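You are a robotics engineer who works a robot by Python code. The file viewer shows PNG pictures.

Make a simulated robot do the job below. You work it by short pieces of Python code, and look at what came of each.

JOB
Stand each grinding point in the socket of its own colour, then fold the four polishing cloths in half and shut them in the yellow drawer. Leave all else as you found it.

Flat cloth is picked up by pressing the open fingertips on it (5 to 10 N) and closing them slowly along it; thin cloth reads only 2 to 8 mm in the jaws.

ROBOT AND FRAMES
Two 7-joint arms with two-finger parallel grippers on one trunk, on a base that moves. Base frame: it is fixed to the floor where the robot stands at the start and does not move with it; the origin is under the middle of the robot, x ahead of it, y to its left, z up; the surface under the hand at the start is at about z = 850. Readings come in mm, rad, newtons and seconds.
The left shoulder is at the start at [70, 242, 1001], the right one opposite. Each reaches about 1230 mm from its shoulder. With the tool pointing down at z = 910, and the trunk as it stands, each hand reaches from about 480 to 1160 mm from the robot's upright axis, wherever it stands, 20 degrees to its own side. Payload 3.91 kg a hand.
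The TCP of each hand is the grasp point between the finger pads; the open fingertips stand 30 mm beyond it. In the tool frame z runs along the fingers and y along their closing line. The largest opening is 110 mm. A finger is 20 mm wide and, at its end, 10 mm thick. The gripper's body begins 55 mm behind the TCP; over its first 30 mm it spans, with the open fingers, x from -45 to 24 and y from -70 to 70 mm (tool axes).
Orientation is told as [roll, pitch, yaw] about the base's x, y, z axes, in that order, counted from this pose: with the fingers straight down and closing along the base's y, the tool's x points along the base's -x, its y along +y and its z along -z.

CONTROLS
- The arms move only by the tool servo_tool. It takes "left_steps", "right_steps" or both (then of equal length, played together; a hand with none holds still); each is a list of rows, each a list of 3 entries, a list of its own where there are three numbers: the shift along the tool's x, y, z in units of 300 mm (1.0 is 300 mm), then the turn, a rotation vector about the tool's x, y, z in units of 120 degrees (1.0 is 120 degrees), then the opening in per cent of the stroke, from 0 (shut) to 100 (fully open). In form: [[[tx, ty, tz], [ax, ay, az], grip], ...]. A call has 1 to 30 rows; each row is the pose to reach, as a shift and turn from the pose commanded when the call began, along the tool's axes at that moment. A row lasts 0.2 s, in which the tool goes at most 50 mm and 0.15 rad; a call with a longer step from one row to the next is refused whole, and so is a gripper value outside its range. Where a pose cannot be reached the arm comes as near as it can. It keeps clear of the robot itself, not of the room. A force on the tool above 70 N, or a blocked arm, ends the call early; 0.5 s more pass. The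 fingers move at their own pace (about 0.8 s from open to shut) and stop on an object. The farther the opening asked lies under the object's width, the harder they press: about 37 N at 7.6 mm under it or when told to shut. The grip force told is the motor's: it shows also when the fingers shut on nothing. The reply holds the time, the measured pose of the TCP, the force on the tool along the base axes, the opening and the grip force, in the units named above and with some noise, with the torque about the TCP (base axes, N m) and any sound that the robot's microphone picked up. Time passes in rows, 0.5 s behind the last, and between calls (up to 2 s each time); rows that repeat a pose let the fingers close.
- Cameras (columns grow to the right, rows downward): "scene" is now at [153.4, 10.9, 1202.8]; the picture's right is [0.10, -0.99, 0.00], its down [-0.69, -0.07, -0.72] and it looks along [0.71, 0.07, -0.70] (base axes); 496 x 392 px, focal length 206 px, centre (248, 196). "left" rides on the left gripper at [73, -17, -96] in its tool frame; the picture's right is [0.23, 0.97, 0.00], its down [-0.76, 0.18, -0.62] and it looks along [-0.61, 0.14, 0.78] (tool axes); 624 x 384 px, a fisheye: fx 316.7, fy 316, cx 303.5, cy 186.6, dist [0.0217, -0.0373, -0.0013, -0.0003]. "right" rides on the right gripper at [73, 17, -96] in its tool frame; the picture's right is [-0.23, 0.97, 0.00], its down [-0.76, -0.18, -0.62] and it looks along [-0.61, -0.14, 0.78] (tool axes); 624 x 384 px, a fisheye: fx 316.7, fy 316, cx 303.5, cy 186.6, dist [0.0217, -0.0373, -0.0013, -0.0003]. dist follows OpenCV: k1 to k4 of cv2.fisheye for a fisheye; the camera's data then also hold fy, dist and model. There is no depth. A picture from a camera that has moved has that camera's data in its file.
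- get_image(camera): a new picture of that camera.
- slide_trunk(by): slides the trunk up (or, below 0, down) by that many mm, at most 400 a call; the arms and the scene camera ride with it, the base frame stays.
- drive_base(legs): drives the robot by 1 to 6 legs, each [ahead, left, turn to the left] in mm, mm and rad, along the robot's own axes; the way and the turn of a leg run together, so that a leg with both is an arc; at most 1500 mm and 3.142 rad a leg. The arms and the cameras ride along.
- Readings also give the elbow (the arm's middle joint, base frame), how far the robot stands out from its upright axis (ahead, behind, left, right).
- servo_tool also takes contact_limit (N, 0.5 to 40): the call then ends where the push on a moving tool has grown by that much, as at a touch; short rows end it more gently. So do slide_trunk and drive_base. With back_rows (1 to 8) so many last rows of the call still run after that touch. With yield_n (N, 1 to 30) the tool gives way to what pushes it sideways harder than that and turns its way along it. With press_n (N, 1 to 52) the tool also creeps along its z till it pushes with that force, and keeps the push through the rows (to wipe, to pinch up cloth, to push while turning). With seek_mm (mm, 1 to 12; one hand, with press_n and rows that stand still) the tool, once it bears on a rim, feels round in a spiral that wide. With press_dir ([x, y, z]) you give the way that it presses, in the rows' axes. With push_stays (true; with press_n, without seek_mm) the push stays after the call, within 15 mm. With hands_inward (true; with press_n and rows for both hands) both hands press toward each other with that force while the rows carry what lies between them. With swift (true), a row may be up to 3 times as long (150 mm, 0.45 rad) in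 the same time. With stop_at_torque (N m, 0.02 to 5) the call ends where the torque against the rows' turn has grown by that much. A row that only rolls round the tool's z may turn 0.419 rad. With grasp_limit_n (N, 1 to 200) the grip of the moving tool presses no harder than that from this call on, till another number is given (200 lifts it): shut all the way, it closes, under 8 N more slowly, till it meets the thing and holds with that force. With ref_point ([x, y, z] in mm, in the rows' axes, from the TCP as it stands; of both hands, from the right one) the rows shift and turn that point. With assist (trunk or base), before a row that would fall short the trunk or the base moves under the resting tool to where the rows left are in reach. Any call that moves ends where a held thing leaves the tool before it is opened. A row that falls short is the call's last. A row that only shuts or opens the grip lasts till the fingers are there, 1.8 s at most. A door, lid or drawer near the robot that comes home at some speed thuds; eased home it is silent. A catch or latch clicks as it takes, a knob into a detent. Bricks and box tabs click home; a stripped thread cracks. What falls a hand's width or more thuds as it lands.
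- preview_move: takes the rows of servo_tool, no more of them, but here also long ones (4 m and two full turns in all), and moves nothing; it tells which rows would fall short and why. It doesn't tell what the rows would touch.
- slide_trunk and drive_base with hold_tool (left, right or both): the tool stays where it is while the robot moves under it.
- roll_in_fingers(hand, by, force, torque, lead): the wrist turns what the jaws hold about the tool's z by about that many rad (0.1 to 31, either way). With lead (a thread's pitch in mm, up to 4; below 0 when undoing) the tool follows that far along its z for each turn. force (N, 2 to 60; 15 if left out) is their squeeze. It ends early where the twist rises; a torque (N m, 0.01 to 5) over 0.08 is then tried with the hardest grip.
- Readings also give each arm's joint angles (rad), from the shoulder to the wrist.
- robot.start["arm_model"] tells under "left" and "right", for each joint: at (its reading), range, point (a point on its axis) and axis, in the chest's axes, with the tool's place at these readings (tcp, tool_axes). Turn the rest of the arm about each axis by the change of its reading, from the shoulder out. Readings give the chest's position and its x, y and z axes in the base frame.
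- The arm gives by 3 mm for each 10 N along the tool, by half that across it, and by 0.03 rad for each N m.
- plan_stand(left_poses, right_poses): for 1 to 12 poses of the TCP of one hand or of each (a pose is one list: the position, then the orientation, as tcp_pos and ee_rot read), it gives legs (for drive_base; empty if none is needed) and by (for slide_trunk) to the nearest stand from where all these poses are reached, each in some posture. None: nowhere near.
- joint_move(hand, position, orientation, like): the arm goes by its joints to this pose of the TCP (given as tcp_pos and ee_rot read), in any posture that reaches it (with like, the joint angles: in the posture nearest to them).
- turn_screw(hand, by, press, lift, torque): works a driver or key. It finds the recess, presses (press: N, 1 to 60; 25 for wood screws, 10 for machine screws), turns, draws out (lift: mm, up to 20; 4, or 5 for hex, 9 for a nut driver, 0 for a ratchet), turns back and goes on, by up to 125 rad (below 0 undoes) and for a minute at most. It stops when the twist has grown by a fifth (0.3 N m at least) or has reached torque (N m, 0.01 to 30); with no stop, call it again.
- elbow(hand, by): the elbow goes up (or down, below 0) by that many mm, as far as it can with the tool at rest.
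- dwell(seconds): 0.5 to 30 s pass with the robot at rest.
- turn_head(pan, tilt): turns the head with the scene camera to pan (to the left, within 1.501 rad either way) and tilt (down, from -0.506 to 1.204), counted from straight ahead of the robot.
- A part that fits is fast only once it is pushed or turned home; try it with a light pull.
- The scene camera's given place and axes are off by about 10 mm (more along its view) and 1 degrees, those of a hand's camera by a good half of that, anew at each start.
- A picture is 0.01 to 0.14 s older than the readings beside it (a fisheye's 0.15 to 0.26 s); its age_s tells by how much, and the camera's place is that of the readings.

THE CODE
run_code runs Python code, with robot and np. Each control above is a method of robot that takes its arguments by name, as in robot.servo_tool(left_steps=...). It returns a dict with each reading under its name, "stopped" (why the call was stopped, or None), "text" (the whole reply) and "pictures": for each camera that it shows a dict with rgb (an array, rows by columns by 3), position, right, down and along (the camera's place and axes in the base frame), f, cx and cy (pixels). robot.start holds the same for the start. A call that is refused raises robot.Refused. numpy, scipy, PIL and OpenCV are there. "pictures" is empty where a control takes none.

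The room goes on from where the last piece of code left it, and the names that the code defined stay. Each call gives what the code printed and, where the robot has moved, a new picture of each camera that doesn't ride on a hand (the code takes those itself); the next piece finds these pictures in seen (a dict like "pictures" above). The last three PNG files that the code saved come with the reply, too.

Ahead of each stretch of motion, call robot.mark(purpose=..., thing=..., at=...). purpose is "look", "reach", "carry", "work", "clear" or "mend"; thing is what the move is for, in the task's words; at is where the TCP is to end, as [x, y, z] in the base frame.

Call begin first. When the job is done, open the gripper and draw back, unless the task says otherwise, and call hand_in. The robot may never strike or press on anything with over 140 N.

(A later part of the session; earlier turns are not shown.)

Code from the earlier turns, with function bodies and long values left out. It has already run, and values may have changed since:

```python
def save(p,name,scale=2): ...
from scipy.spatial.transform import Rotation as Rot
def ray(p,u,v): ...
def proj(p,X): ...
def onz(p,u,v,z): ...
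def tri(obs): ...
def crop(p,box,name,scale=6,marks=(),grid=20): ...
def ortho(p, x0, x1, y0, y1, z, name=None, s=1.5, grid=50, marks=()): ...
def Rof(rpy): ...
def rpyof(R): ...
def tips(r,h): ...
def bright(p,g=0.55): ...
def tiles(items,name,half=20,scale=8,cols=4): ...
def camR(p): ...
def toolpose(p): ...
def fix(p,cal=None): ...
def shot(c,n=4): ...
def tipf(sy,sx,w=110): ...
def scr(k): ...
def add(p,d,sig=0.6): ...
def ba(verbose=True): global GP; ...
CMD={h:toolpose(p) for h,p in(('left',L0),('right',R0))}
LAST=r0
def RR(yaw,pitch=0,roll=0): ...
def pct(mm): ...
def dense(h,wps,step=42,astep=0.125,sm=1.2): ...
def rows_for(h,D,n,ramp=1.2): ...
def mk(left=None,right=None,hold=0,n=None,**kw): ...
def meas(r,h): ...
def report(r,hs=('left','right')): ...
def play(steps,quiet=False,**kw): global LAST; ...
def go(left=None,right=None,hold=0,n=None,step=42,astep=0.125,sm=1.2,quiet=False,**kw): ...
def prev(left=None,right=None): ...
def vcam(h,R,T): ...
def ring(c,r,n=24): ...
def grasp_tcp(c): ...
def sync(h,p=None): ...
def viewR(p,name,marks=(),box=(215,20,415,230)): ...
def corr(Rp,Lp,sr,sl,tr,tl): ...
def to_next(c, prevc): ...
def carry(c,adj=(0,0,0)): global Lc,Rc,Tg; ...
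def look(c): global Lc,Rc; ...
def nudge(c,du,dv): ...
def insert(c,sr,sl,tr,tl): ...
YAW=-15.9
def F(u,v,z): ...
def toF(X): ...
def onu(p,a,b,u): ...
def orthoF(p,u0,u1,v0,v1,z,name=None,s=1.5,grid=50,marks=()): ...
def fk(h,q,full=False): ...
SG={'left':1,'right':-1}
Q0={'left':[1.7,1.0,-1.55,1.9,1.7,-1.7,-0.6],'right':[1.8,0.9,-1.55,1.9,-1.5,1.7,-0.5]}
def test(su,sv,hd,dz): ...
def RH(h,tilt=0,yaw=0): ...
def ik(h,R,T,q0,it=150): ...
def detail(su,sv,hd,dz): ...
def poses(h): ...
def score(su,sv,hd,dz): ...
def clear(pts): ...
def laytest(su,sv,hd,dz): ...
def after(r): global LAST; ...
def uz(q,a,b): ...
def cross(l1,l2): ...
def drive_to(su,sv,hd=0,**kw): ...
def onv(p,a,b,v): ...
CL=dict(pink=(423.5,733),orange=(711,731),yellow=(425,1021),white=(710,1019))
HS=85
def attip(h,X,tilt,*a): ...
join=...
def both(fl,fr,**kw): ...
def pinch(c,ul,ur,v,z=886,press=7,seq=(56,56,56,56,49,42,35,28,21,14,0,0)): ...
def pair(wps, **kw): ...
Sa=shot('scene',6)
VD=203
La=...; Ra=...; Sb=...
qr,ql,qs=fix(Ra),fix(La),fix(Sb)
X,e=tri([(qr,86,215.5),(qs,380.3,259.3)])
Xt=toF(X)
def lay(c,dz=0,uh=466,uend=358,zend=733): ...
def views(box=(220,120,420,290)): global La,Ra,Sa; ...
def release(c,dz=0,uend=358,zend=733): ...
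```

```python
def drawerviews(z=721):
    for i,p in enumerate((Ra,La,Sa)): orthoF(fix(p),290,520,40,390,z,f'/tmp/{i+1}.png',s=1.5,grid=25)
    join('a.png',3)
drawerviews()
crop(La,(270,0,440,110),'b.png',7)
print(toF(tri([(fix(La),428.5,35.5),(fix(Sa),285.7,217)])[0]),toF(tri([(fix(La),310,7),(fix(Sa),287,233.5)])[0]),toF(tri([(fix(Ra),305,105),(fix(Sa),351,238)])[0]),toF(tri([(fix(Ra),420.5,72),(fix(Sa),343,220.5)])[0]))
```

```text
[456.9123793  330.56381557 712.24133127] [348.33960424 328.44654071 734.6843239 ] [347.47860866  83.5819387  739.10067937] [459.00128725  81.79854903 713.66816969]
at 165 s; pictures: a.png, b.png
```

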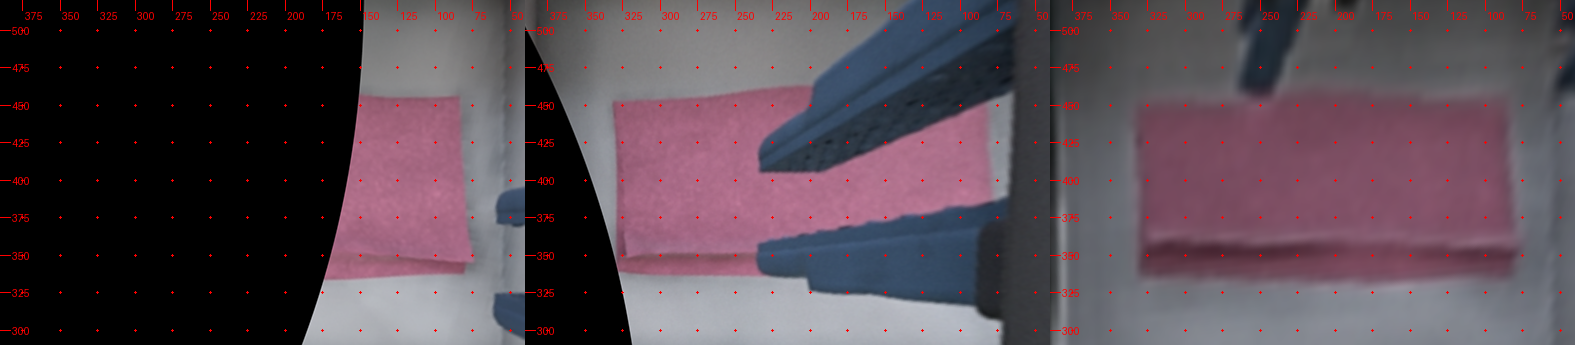

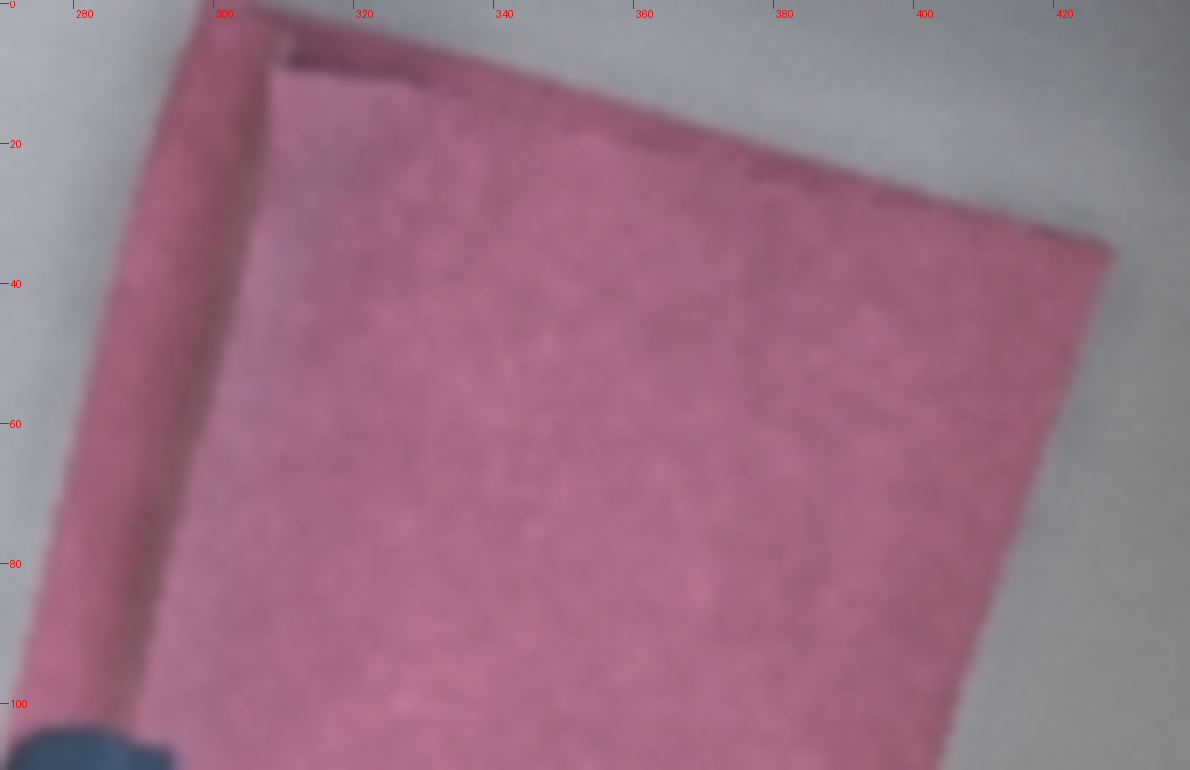

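```python
def over(c,z=900,w=36):
    u,v=CL[c];return pair([(365,VD+10,960,0,pct(w)),(380,330,1005,0),(u-(u-400)*.25,v-90,1005,0),(u,v,975,0),(u,v,z,0,None,30)])
for c in('yellow','orange','white'):
    st=mk(**over(c),step=44);print(c,len(st['left_steps']),robot.preview_move(**st)['text'] if len(st['left_steps'])<=30 else '')
def picktest(c,su,sv,dz=200):
    C=F(su,sv,1000+dz);Rc_=Rot.from_euler('z',np.radians(YAW)).as_matrix();o=[]
    for h in('left','right'):
        for z in(882,1110):
            q0=list(Q0[h]);q0[6]=0
            q,e,mg=ik(h,Rc_.T@RH(h),Rc_.T@(F(CL[c][0],CL[c][1]+SG[h]*85,z)-C),q0);o.append(f'{h[0]} e{e:.0f} j2 {q[1]:.2f} el {q[3]:.2f}')
    print(c,su,sv,o)
for a in(('yellow',-321,418),('yellow',-321,600),('orange',-321,418),('orange',-200,520),('orange',-180,418),('white',-200,750),('white',-170,700)):picktest(*a)
```

```text
yellow 25 right hand would fall short: row 21, 22, 23, 24, 25 (row 21: the arm would meet the robot's body; short by 12.0 mm and 0.0 rad; no clear posture reaches the last pose from here; it does with the base 0.0 mm ahead and 100.0 to the left and the trunk moved by -150.0; with assist the robot looks for a place from which the rows are in reach)
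orange 21 right hand would fall short: row 18, 19, 20, 21 (row 18: the arm is stretched; short by 26.0 mm and 0.0 rad; no clear posture reaches the last pose from here; it does with the base 141.0 mm ahead and 141.0 to the left; with assist the robot looks for a place from which the rows are in reach)
white 27 left hand would fall short: row 24, 25, 26, 27 (row 24: the arm is stretched; short by 15.0 mm and 0.0 rad; no clear posture reaches the last pose from here; it does with the base 71.0 mm ahead and 71.0 to the left; with assist the robot looks for a place from which the rows are in reach)
right hand would fall short: row 20, 21, 22, 23, 24, 25, 26, 27 (row 20: joint 2 at its end (1 is at the shoulder); short by 40.0 mm and 0.0 rad; no clear posture reaches the last pose from here; it does with the base 212.0 mm ahead and 212.0 to the left; with assist the robot looks for a place from which the rows are in reach)
yellow -321 418 ['l e0 j2 1.26 el 1.45', 'l e0 j2 1.27 el 1.46', 'r e172 j2 -0.40 el 0.57', 'r e159 j2 -0.40 el 0.58']
yellow -321 600 ['l e0 j2 1.17 el 1.69', 'l e0 j2 1.17 el 1.71', 'r e0 j2 -0.13 el 1.18', 'r e0 j2 -0.13 el 1.19']
orange -321 418 ['l e0 j2 0.53 el 0.77', 'l e0 j2 0.54 el 0.79', 'r e53 j2 -0.40 el 0.03', 'r e49 j2 -0.40 el 0.03']
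orange -200 520 ['l e0 j2 0.70 el 1.34', 'l e0 j2 0.71 el 1.35', 'r e0 j2 0.10 el 1.06', 'r e0 j2 0.11 el 1.07']
orange -180 418 ['l e0 j2 0.83 el 1.36', 'l e0 j2 0.84 el 1.38', 'r e0 j2 -0.07 el 0.93', 'r e0 j2 -0.06 el 0.95']
white -200 750 ['l e0 j2 0.76 el 1.32', 'l e0 j2 0.77 el 1.34', 'r e0 j2 -0.01 el 0.95', 'r e0 j2 -0.00 el 0.97']
white -170 700 ['l e0 j2 0.86 el 1.40', 'l e0 j2 0.87 el 1.41', 'r e0 j2 -0.06 el 0.96', 'r e0 j2 -0.06 el 0.98']
at 165 s; pictures: scene
```

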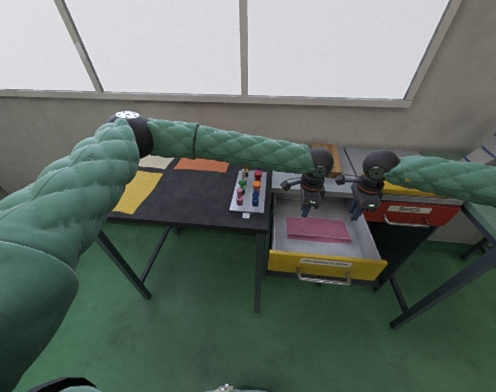

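```python
print(LAST['left_joint angles'],LAST['right_joint angles'],toF(LAST['left_elbow']),toF(LAST['chest position']))
def ik3(h,R,T,j3):
    q=np.array(Q0[h]);q[6]=0;q[2]=j3;fr=[0,1,3,4,5,6]
    for k in range(200):
        Rt,Tt,p,a=fk(h,q,True);e=np.r_[T-Tt,300*Rot.from_matrix(R@Rt.T).as_rotvec()]
        if np.linalg.norm(e)<.5:break
        J=np.vstack([np.cross(a,Tt-p).T,300*a.T])[:,fr];dq=J.T@np.linalg.solve(J@J.T+100*np.eye(6),e);q[fr]+=dq*min(1,.2/np.abs(dq).max())
    return q
Rc_=Rot.from_euler('z',np.radians(YAW)).as_matrix()
for su,sv in((-321,418),(-280,550),(-250,600)):
    C=F(su+10,sv,1200)
    for j3 in(-1.6,-1.75,-1.9):
        o=[]
        for u,z,tl in((466,838,2),(414,784,14),(386,757,20),(358,733,24)):
            T,R=attip('left',F(u,VD+85,z),tl);q=ik3('left',Rc_.T@R,Rc_.T@(T-C),j3);pts=toF(C+fk('left',q,True)[2]@Rc_.T);o.append((clear(pts)['points'],clear(pts)['table']))
        print(su,sv,j3,o,pts[3].round(),q.round(2))
for a in(('yellow',-280,550),('orange',-280,550)):picktest(*a)
```

```text
[1.529, 0.283, -1.74, 1.81, 1.426, -1.396, -0.03] [1.454, 1.077, -1.66, 2.072, -1.77, 1.396, -0.545] [ 273.2802136   781.77741388 1172.        ] [-311.09429528  416.09198435 1199.7       ]
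-321 418 -1.6 [(74, 162), (21, 102), (24, 67), (51, 37)] [225. 785. 972.] [ 1.11  0.3  -1.6   1.84  0.69 -1.52 -0.  ]
-321 418 -1.75 [(91, 172), (35, 113), (28, 80), (45, 49)] [ 251.  779. 1032.] [ 1.25  0.29 -1.75  1.84  0.78 -1.43  0.1 ]
-321 418 -1.9 [(106, 180), (52, 123), (38, 90), (45, 61)] [ 272.  762. 1095.] [ 1.38  0.26 -1.9   1.84  0.86 -1.32  0.2 ]
-280 550 -1.6 [(71, 161), (11, 99), (7, 61), (33, 22)] [271. 788. 950.] [ 1.08  0.06 -1.6   1.7   0.67 -1.6   0.06]
-280 550 -1.75 [(89, 171), (30, 112), (14, 77), (24, 46)] [ 301.  781. 1018.] [ 1.23  0.05 -1.75  1.7   0.79 -1.5   0.18]
-280 550 -1.9 [(104, 179), (49, 122), (28, 90), (30, 60)] [ 321.  761. 1089.] [ 1.37  0.01 -1.9   1.7   0.91 -1.37  0.29]
-250 600 -1.6 [(70, 160), (7, 96), (-2, 51), (22, 10)] [292. 788. 938.] [ 1.05 -0.03 -1.6   1.65  0.65 -1.64  0.09]
-250 600 -1.75 [(88, 171), (27, 111), (7, 76), (11, 44)] [ 324.  780. 1009.] [ 1.21 -0.05 -1.75  1.65  0.79 -1.53  0.22]
-250 600 -1.9 [(104, 179), (48, 122), (24, 89), (22, 60)] [ 344.  759. 1084.] [ 1.36 -0.09 -1.9   1.65  0.93 -1.4   0.33]
yellow -280 550 ['l e0 j2 1.27 el 1.74', 'l e0 j2 1.28 el 1.75', 'r e0 j2 -0.21 el 1.16', 'r e0 j2 -0.20 el 1.18']
orange -280 550 ['l e0 j2 0.53 el 1.04', 'l e0 j2 0.53 el 1.06', 'r e0 j2 0.00 el 0.73', 'r e0 j2 0.01 el 0.75']
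at 165 s; pictures: none, as the robot has not moved
```

```python
OPEN=38
u,v=CL['yellow'];du,dv=41,132
sync('left');sync('right')
W=pair([(360,VD+5,955,0,pct(OPEN)),(370,320,1005,0),(u-du,v-dv-60,1005,0),(u-du,v-dv,975,0)])
st=mk(**W,step=44);t=robot.preview_move(**st)['text'];print(t)
if t.startswith('every'):
    robot.mark(purpose='reach',thing='yellow polishing cloth',at=F(u,v-HS,1005).tolist())
    play(st);drive_to(-280,550)
    Ra=shot('right');La=shot('left');Sa=shot('scene',6)
    for i,p in enumerate((Ra,La,Sa)): orthoF(fix(p),270,580,860,1180,852,f'/tmp/{i+1}.png',s=1.6,grid=50)
    join('a.png',3);print(toF(LAST['left_tcp_pos']),toF(LAST['right_tcp_pos']))
```

```text
every row is in reach
t 170.0 stopped: None
  left [635.7, 831.5, 1007.5] [   0.1    0.3 -105.9] F [0.1, 0.1, 0.2] w 38.3 gf 0.2
  right [587.8, 669.4, 1004.4] [   0.2    0.  -105.8] F [0.3, 0.2, -0.1] w 38.3 gf 0.0
  > left joints allow a turn about the tool's z of: [1.92, -4.014]
  > right joints allow a turn about the tool's z of: [3.142, -2.793]
leg [ 41.595 131.534  -0.01 ]
t 171.8 stopped: None
  left [713.2, 934.3, 1011.2] [   0.3    0.5 -106.5] F [0.2, 0.1, 0.2] w 38.3 gf 0.0
  right [664.2, 772.5, 1007.2] [   0.3    0.1 -106.4] F [0.4, 0.2, 0.1] w 38.3 gf 0.0
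[-119.0, 604.6, -0.285] [-280.  549.    0.] [-646.0, 294.0] [760.0, 270.0, 840.0, 320.0]
[ 429.95380395 1093.94262028 1011.2       ] [ 427.15508136  924.90887468 1007.2       ]
at 172 s; pictures: scene, a.png
```

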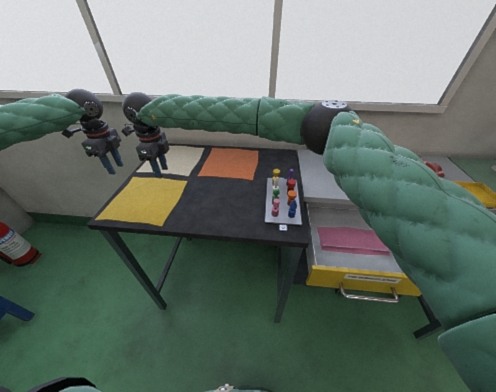

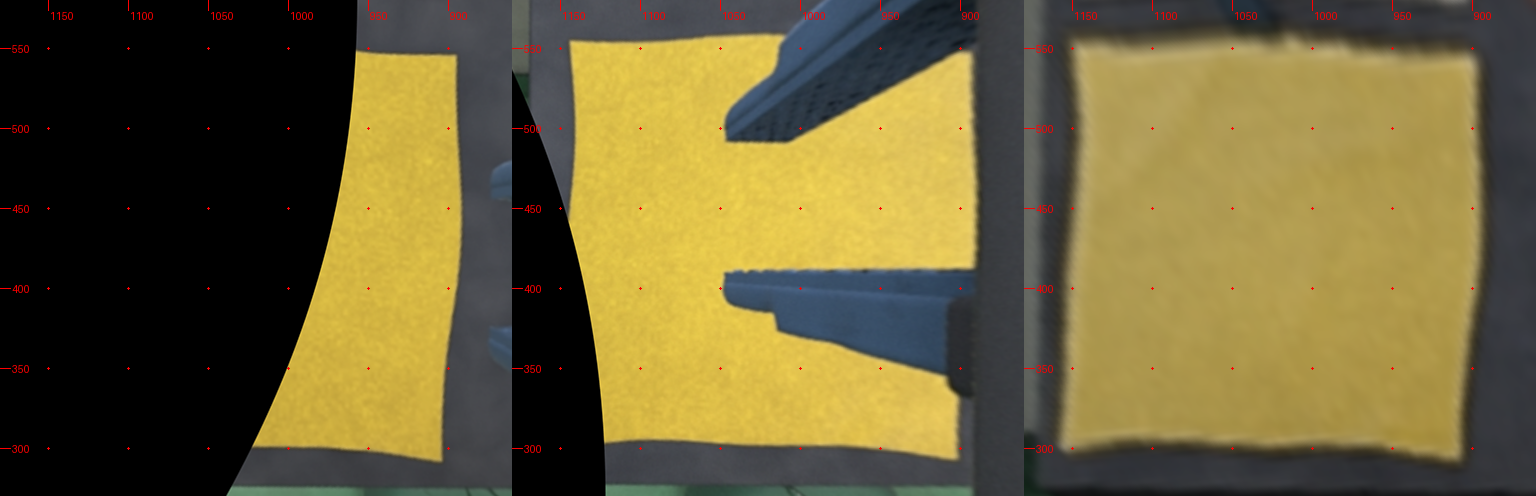

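```python
def pinch(c,ul,ur,v,z=885,press=7,seq=(38,38,38,32,26,20,14,0,0)):
    sync('left');sync('right')
    robot.mark(purpose='reach',thing=c+' polishing cloth',at=F(ur,v-HS,882).tolist())
    both([(F(ul,v+HS,z+25),RH('left'),None,32),(F(ul,v+HS,z),RH('left'),None,14)],[(F(ur,v-HS,z+25),RH('right'),None,32),(F(ur,v-HS,z),RH('right'),None,14)])
    robot.mark(purpose='work',thing=c+' polishing cloth',at=F(ur,v-HS,882).tolist())
    rows=[[[0,0,0],[0,0,0],pct(w)] for w in seq]
    return play(dict(left_steps=rows,right_steps=rows),press_n=press,grasp_limit_n=200)
r=pinch('yellow',429,422,1019)
def pinchviews(c):
    global Ra,La
    u,v=CL[c];Ra=shot('right');La=shot('left')
    for i,(p,h) in enumerate(((La,'left'),(Ra,'right'))): orthoF(fix(p),u-150,u+150,v-150,v+150,852,f'/tmp/{i+1}.png',s=2,marks=[toF(LAST[h+'_tcp_pos'])])
    join('a.png')
    for i,p in enumerate((La,Ra)): crop(p,(230,0,400,200),f'/tmp/{i+1}.png',4,grid=0)
    join('b.png')
pinchviews('yellow')
```

```text
t 173.7 stopped: None
  left [716.3, 946.0, 882.3] [   0.1   -0.2 -106. ] F [0.2, 0.2, 0.7] w 38.3 gf 0.0
  right [663.2, 784.7, 882.7] [   0.    -0.2 -105.9] F [0.5, 0.1, -0.1] w 38.3 gf 0.1
  > left joints allow a turn about the tool's z of: [1.92, -4.014]
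  > right joints allow a turn about the tool's z of: [3.142, -2.793]
t 176.3 stopped: None
  left [717.0, 945.7, 882.0] [   0.2   -0.3 -106.1] F [1.8, -2.1, 7.5] w 2.0 gf 36.7
  right [663.4, 784.6, 881.3] [   0.    -0.1 -106. ] F [1.3, 0.3, 6.5] w 2.0 gf 36.9
  > left joints allow a turn about the tool's z of: [1.92, -4.014]
  > right joints allow a turn about the tool's z of: [3.142, -2.793]
at 176 s; pictures: scene, a.png, b.png
```

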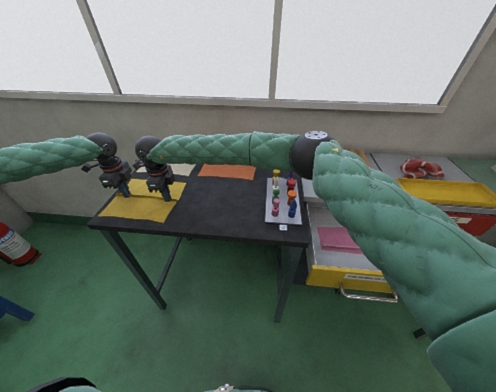

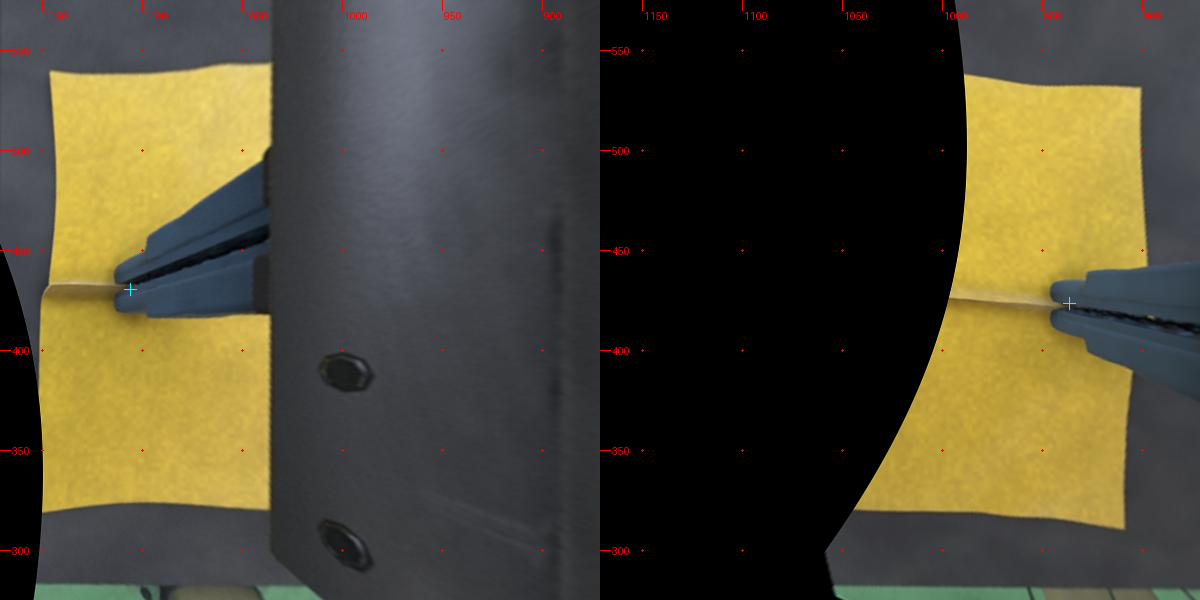

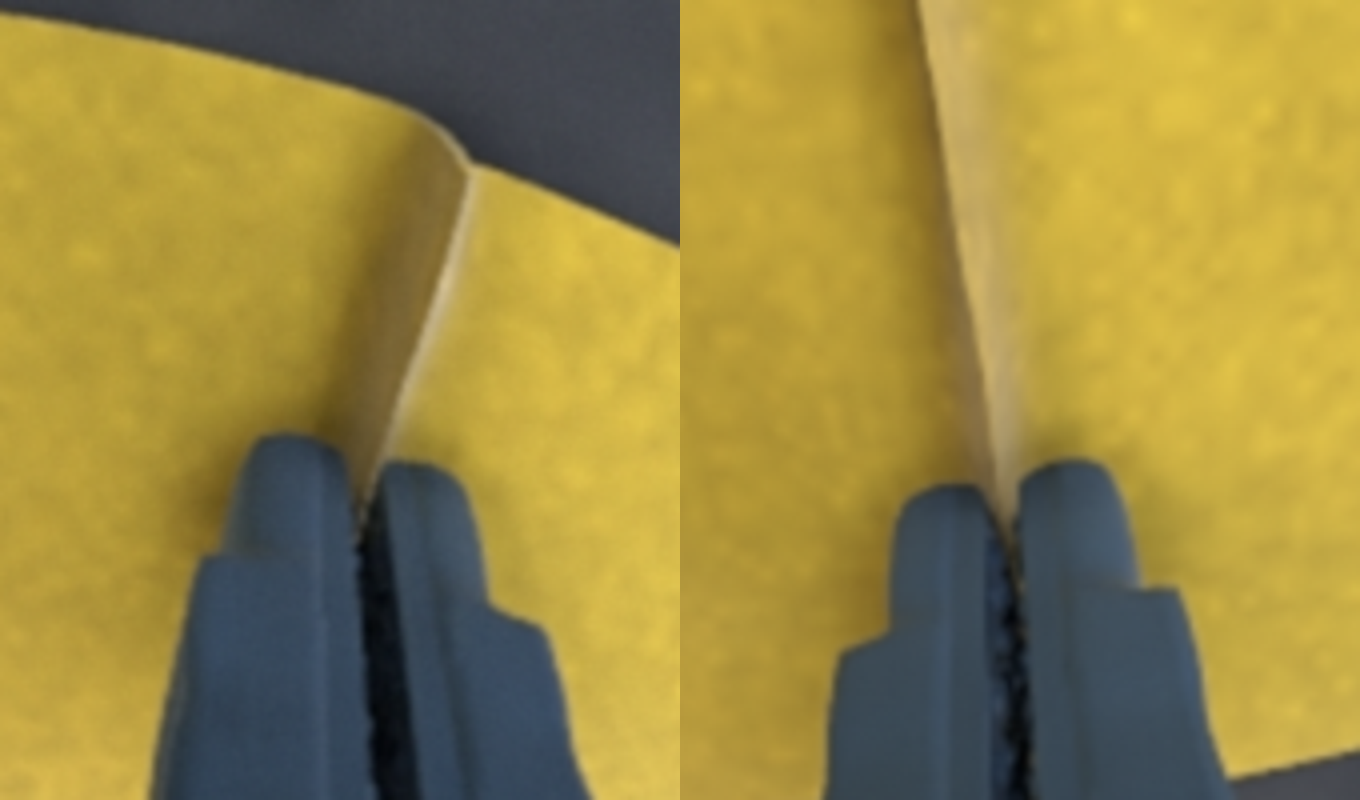

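```python
def lift(c,to):
    u,v=CL[c];robot.mark(purpose='work',thing=c+' polishing cloth',at=F(to[0],to[1]-HS,to[2]+30).tolist())
    return go(**pair([(u,v,975,0,None,28),to+(0,)]),step=36)
def todrawer(c,first,dz=0):
    W=pair(first+[(405,690,1090,0),(410,320,1090,0),(430,VD,1035,0),(462,VD,880+dz,0,None,30)])
    st=mk(**W,step=42);t=robot.preview_move(**st)['text'];print(len(st['left_steps']),t)
    if t.startswith('every'):
        robot.mark(purpose='carry',thing=c+' polishing cloth',at=F(462,VD-HS,910).tolist())
        play(st);print(toF(LAST['left_elbow']),toF(LAST['right_elbow']),LAST['left_joint angles'])
r=lift('yellow',(420,960,1050))
Sl=shot('scene');crop(Sl,(60,70,260,240),'d.png',4)
if not r['stopped'] and min(r['left_gripper_width'],r['right_gripper_width'])>1:
    todrawer('yellow',[]);views((240,130,440,310))
```

```text
t 178.6 stopped: None
  left [690.7, 890.4, 1077.1] [  -0.4    0.1 -105.6] F [0.2, -0.2, 0.2] w 2.0 gf 36.5
  right [644.5, 727.0, 1077.7] [  -0.1   -0.1 -106. ] F [0.9, 0.6, -0.4] w 2.0 gf 36.9
  > left joints allow a turn about the tool's z of: [1.92, -3.84]
  > right joints allow a turn about the tool's z of: [3.142, -2.793]
25 every row is in reach
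t 185.1 stopped: None
  left [524.6, 148.0, 904.8] [  -0.5    0.1 -105.6] F [-0.6, -1.5, 0.4] w 2.0 gf 36.9
  right [475.7, -15.7, 906.8] [  -0.1    0.1 -106. ] F [1.2, 2.2, 0.0] w 2.0 gf 36.7
  > left joints allow a turn about the tool's z of: [2.793, -3.142]
  > right joints allow a turn about the tool's z of: [3.84, -2.094]
[ 331.37544269  771.29197842 1177.        ] [  45.74542143 -167.8909063  1167.        ] [1.538, 0.033, -1.71, 1.421, 1.557, -1.422, -0.169]
at 186 s; pictures: scene, a.png, b.png, c.png
```

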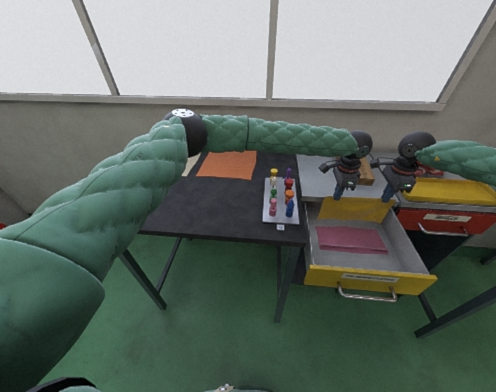

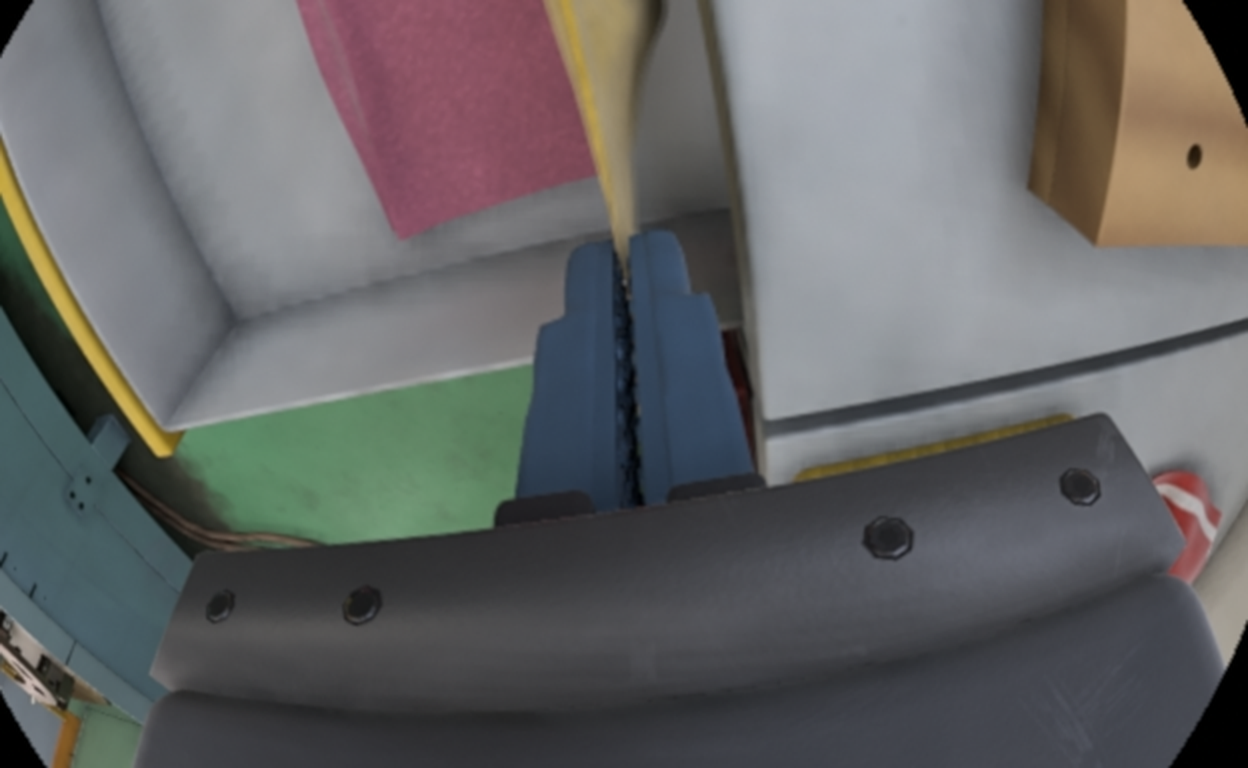

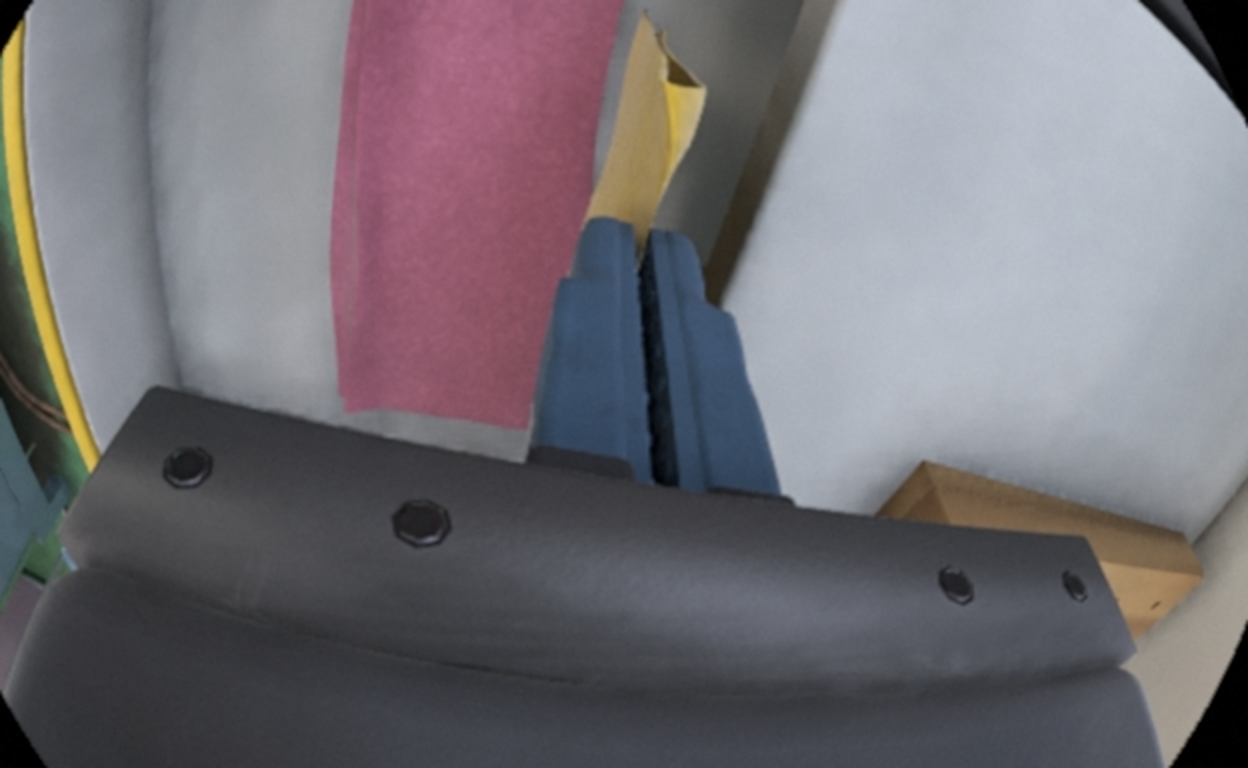

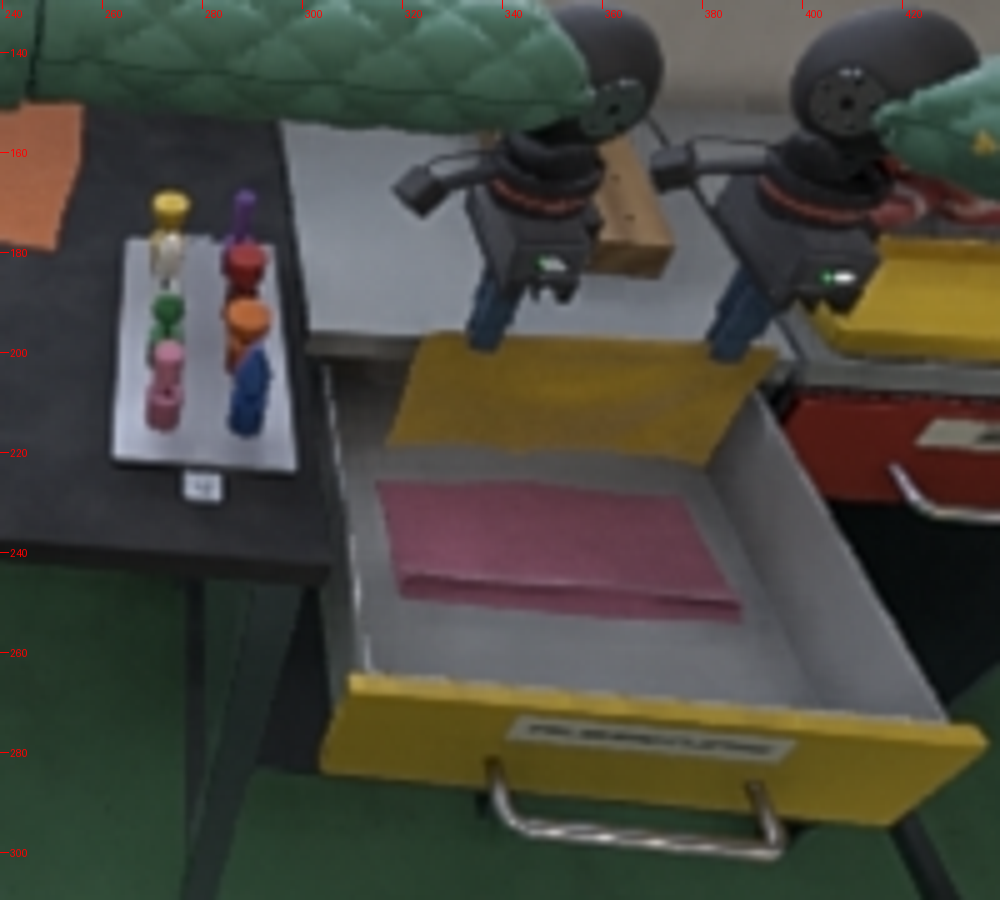

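```python
def lay(c,dz=0,uh=468,uend=366,zend=745):
    sync('left');sync('right')
    W=pair([(uh,VD,838+dz,2),(uh-20,VD,813+dz,8),(uh-48,VD,787+dz,14),(uh-76,VD,(762+dz+zend+17)/2,20),(uend,VD,zend,24)])
    st=mk(**W,step=15,sm=1.0);t=robot.preview_move(**st)['text'];print(t)
    if t.startswith('every'):
        robot.mark(purpose='carry',thing=c+' polishing cloth',at=W['right'][-1][0].tolist())
        r=play(st);print(toF(LAST['left_elbow']),toF(LAST['right_elbow']));return not r['stopped']
lay('yellow',0,468,364,742);views((240,130,440,310))
```

```text
every row is in reach
t 189.9 stopped: None
  left [419.1, 182.6, 769.1] [  24.1   -0.1 -106. ] F [-0.7, -0.3, -0.3] w 2.0 gf 37.1
  right [372.9, 18.5, 770.0] [  23.9   -0.1 -105.7] F [0.6, 1.3, -0.2] w 2.0 gf 36.4
  > left joints allow a turn about the tool's z of: [3.491, -3.665]
  > right joints allow a turn about the tool's z of: [3.665, -2.618]
[ 327.7909005   754.67418503 1139.        ] [ -58.26827174 -207.91779267 1134.        ]
at 190 s; pictures: scene, a.png, b.png, c.png
```

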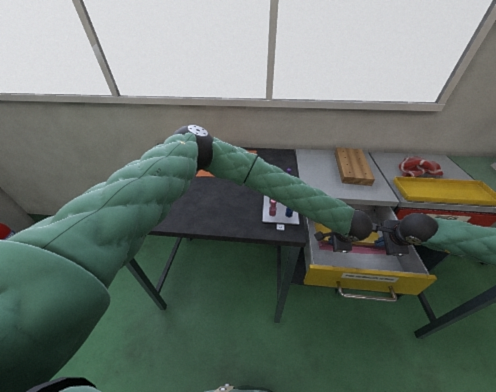

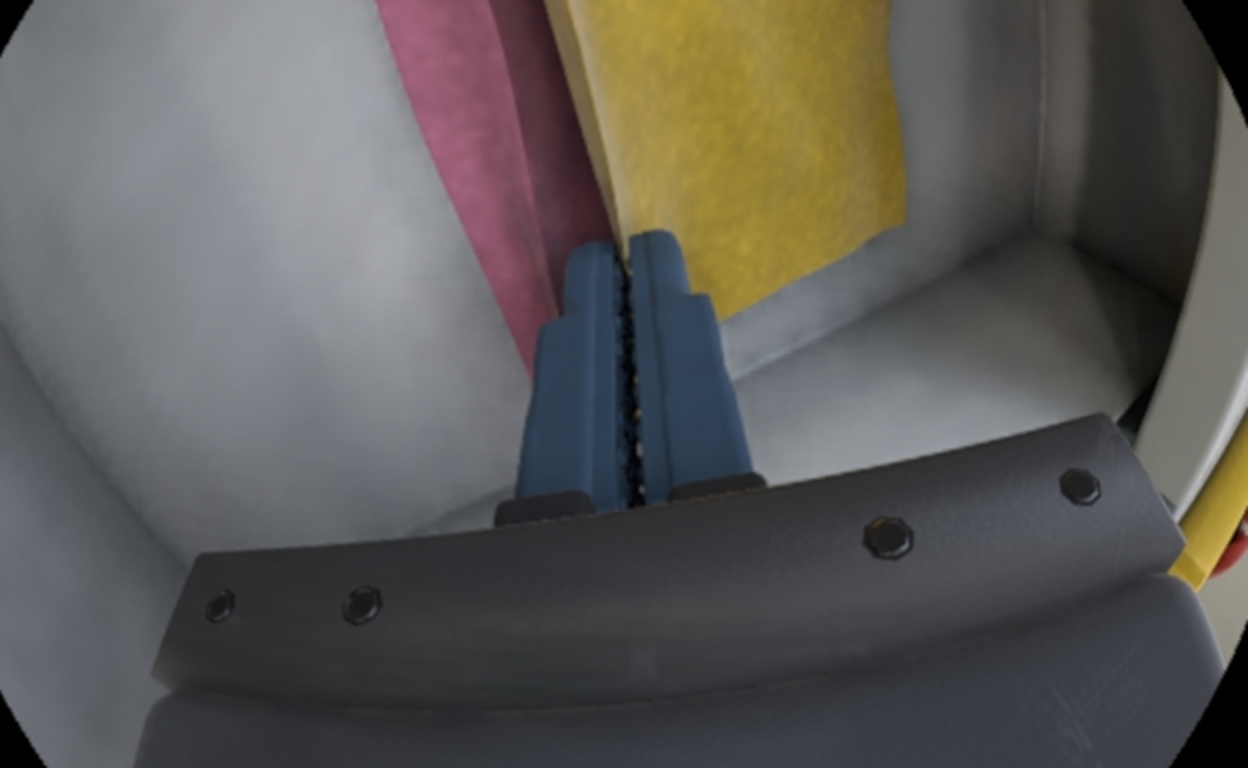

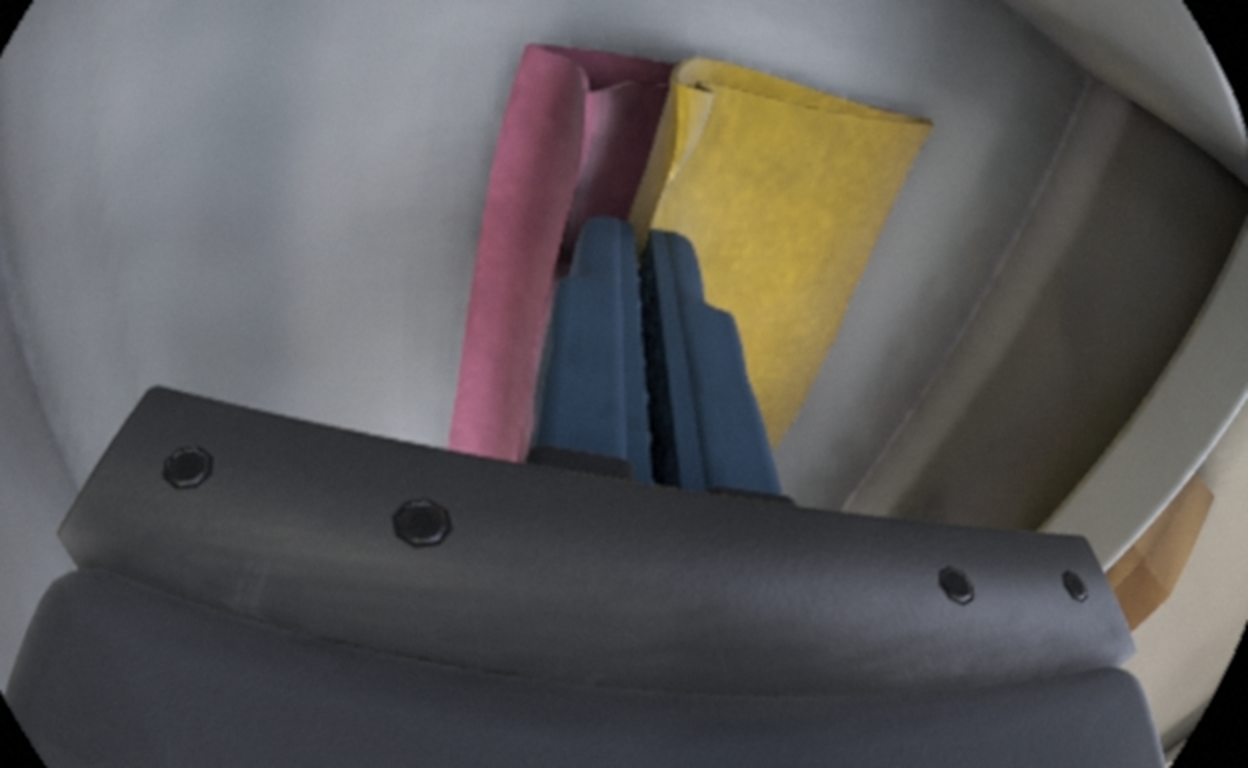

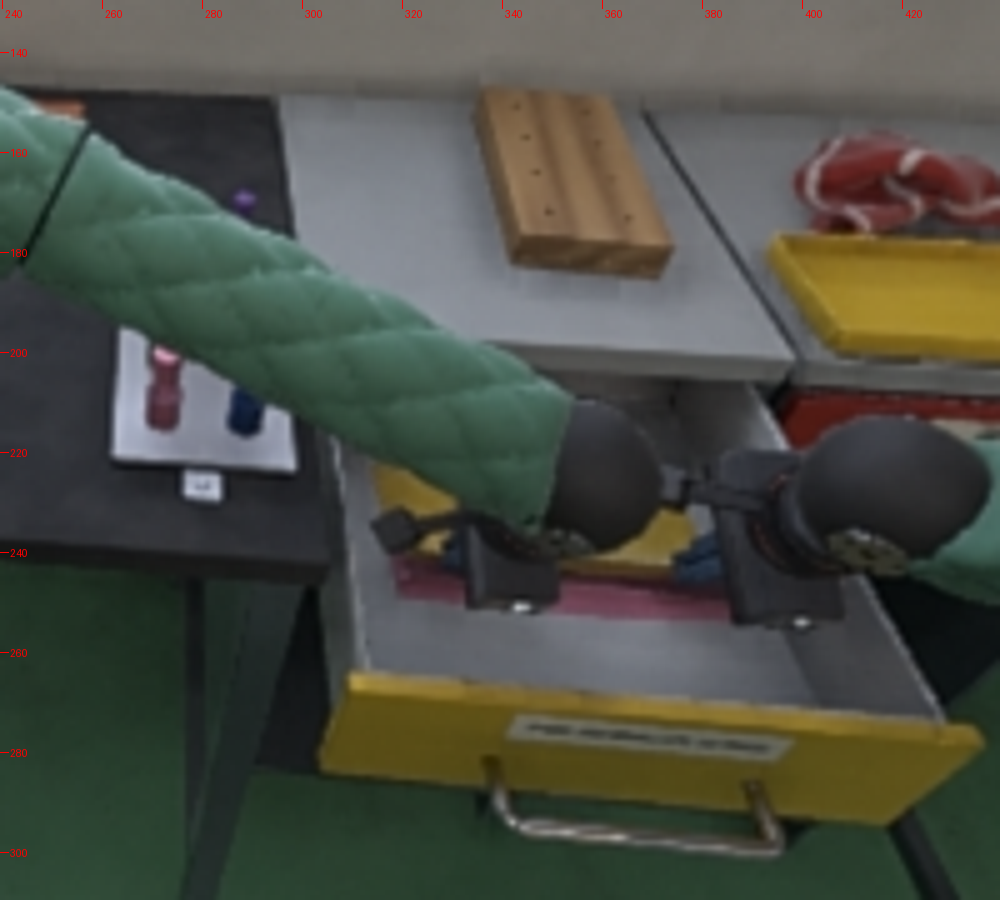

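```python
release('yellow',0,364,742);views((240,130,440,310));drawerviews(722);crop(La,(260,0,460,130),'b.png',6);crop(Sa,(295,200,420,280),'c.png',9)
```

```text
t 192.6 stopped: None
  left [421.8, 178.5, 889.2] [   3.2    0.2 -106.2] F [0.1, 0.2, 0.3] w 20.0 gf 0.0
  right [377.7, 16.9, 890.0] [   3.1   -0.1 -105.6] F [0.2, 0.0, 0.1] w 20.0 gf 0.1
  > left joints allow a turn about the tool's z of: [2.967, -2.967]
  > right joints allow a turn about the tool's z of: [3.665, -2.094]
at 193 s; pictures: scene, a.png, b.png, c.png
```

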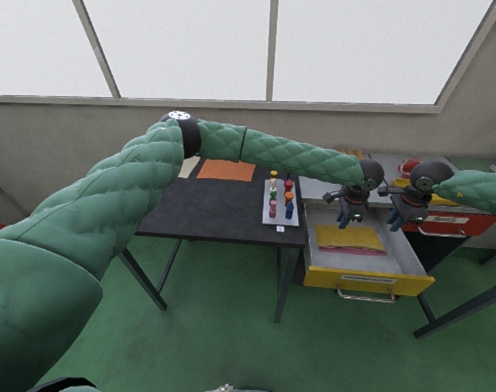

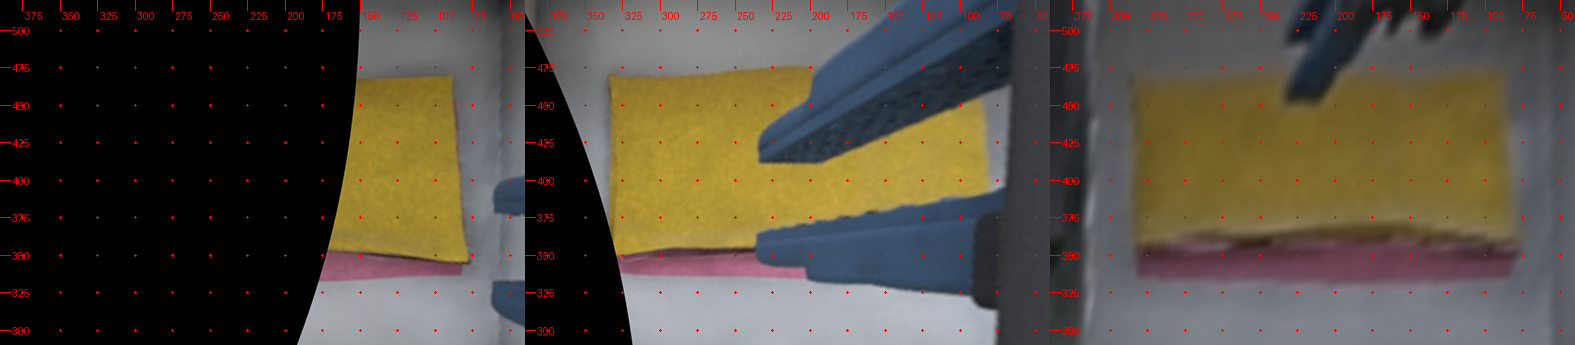

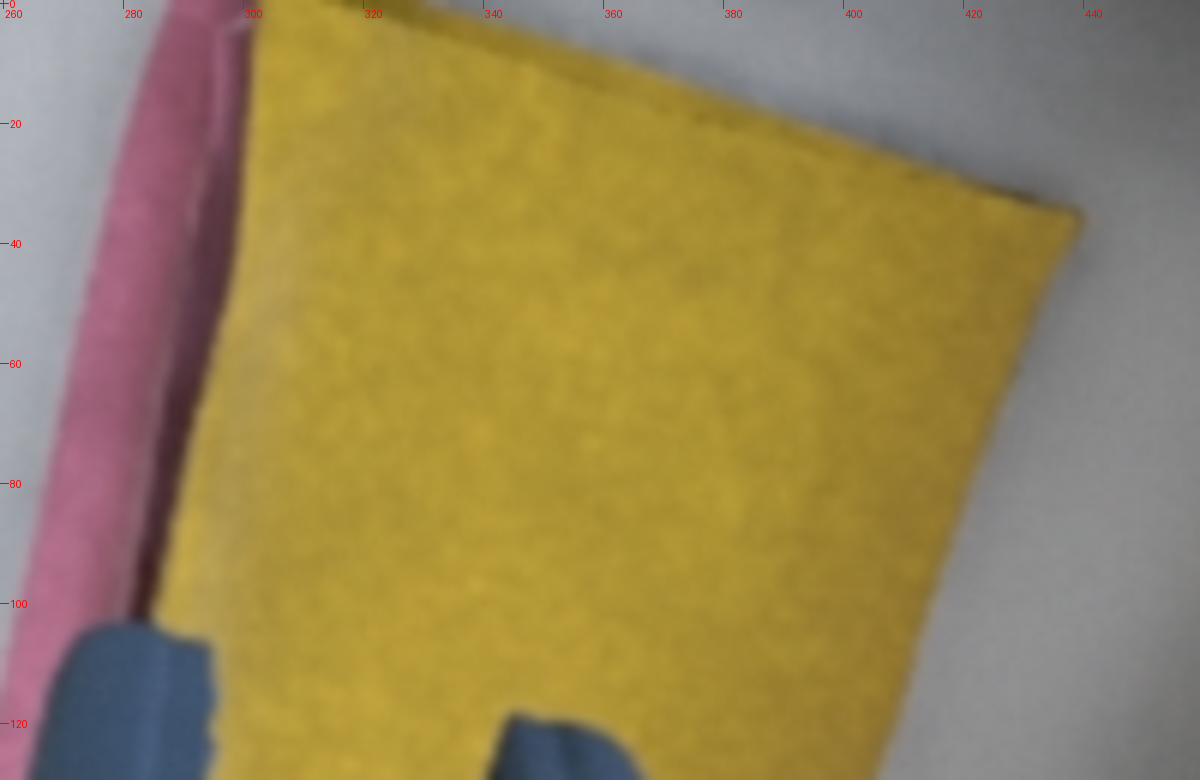

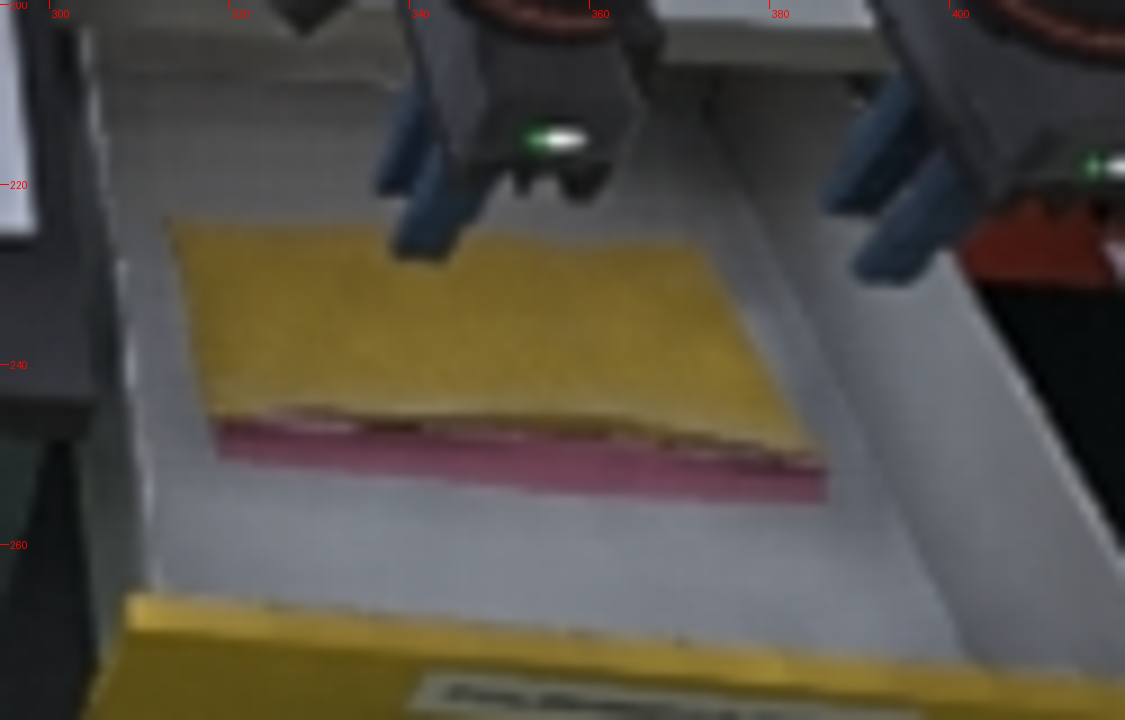

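```python
uvr=proj(fix(Ra),F(345,78,722));print(uvr,toF(tri([(fix(Ra),*uvr),(fix(Sa),385,250)])[0]))
sync('left');sync('right')
u,v=CL['orange']
W=pair([(365,VD+5,955,0,pct(OPEN)),(400,320,1005,0),(u-70,v-80,1005,0),(u,v,965,0),(u,v,920,0,None,30)])
st=mk(**W,step=44);t=robot.preview_move(**st)['text'];print(t)
def overviews(c):
    global Ra,La,Sa
    u,v=CL[c];Ra=shot('right');La=shot('left');Sa=shot('scene',6)
    for i,p in enumerate((La,Ra,Sa)): orthoF(fix(p),u-150,u+150,v-155,v+155,852,f'/tmp/{i+1}.png',s=1.7,grid=50)
    join('a.png',3);print(toF(LAST['left_tcp_pos']),toF(LAST['right_tcp_pos']),toF(LAST['right_elbow']))
if t.startswith('every'):
    robot.mark(purpose='reach',thing='orange polishing cloth',at=F(u,v-HS,950).tolist())
    play(st);overviews('orange')
```

```text
[294.3943458  104.94800369] [347.19518696  88.47495509 739.41470935]
every row is in reach
t 197.8 stopped: None
  left [904.8, 591.6, 950.7] [   0.3   -0.1 -105.8] F [0.3, 0.1, 0.2] w 38.0 gf 0.0
  right [861.7, 425.0, 950.5] [  -0.1    0.  -106. ] F [0.2, 0.0, -0.2] w 38.0 gf 0.1
  > left joints allow a turn about the tool's z of: [1.92, -4.014]
  > right joints allow a turn about the tool's z of: [3.84, -2.094]
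[708.1092631 816.8444598 950.7      ] [712.29981849 644.81071531 950.5       ] [ 329.35676164  303.85543201 1168.        ]
at 198 s; pictures: scene, a.png
```

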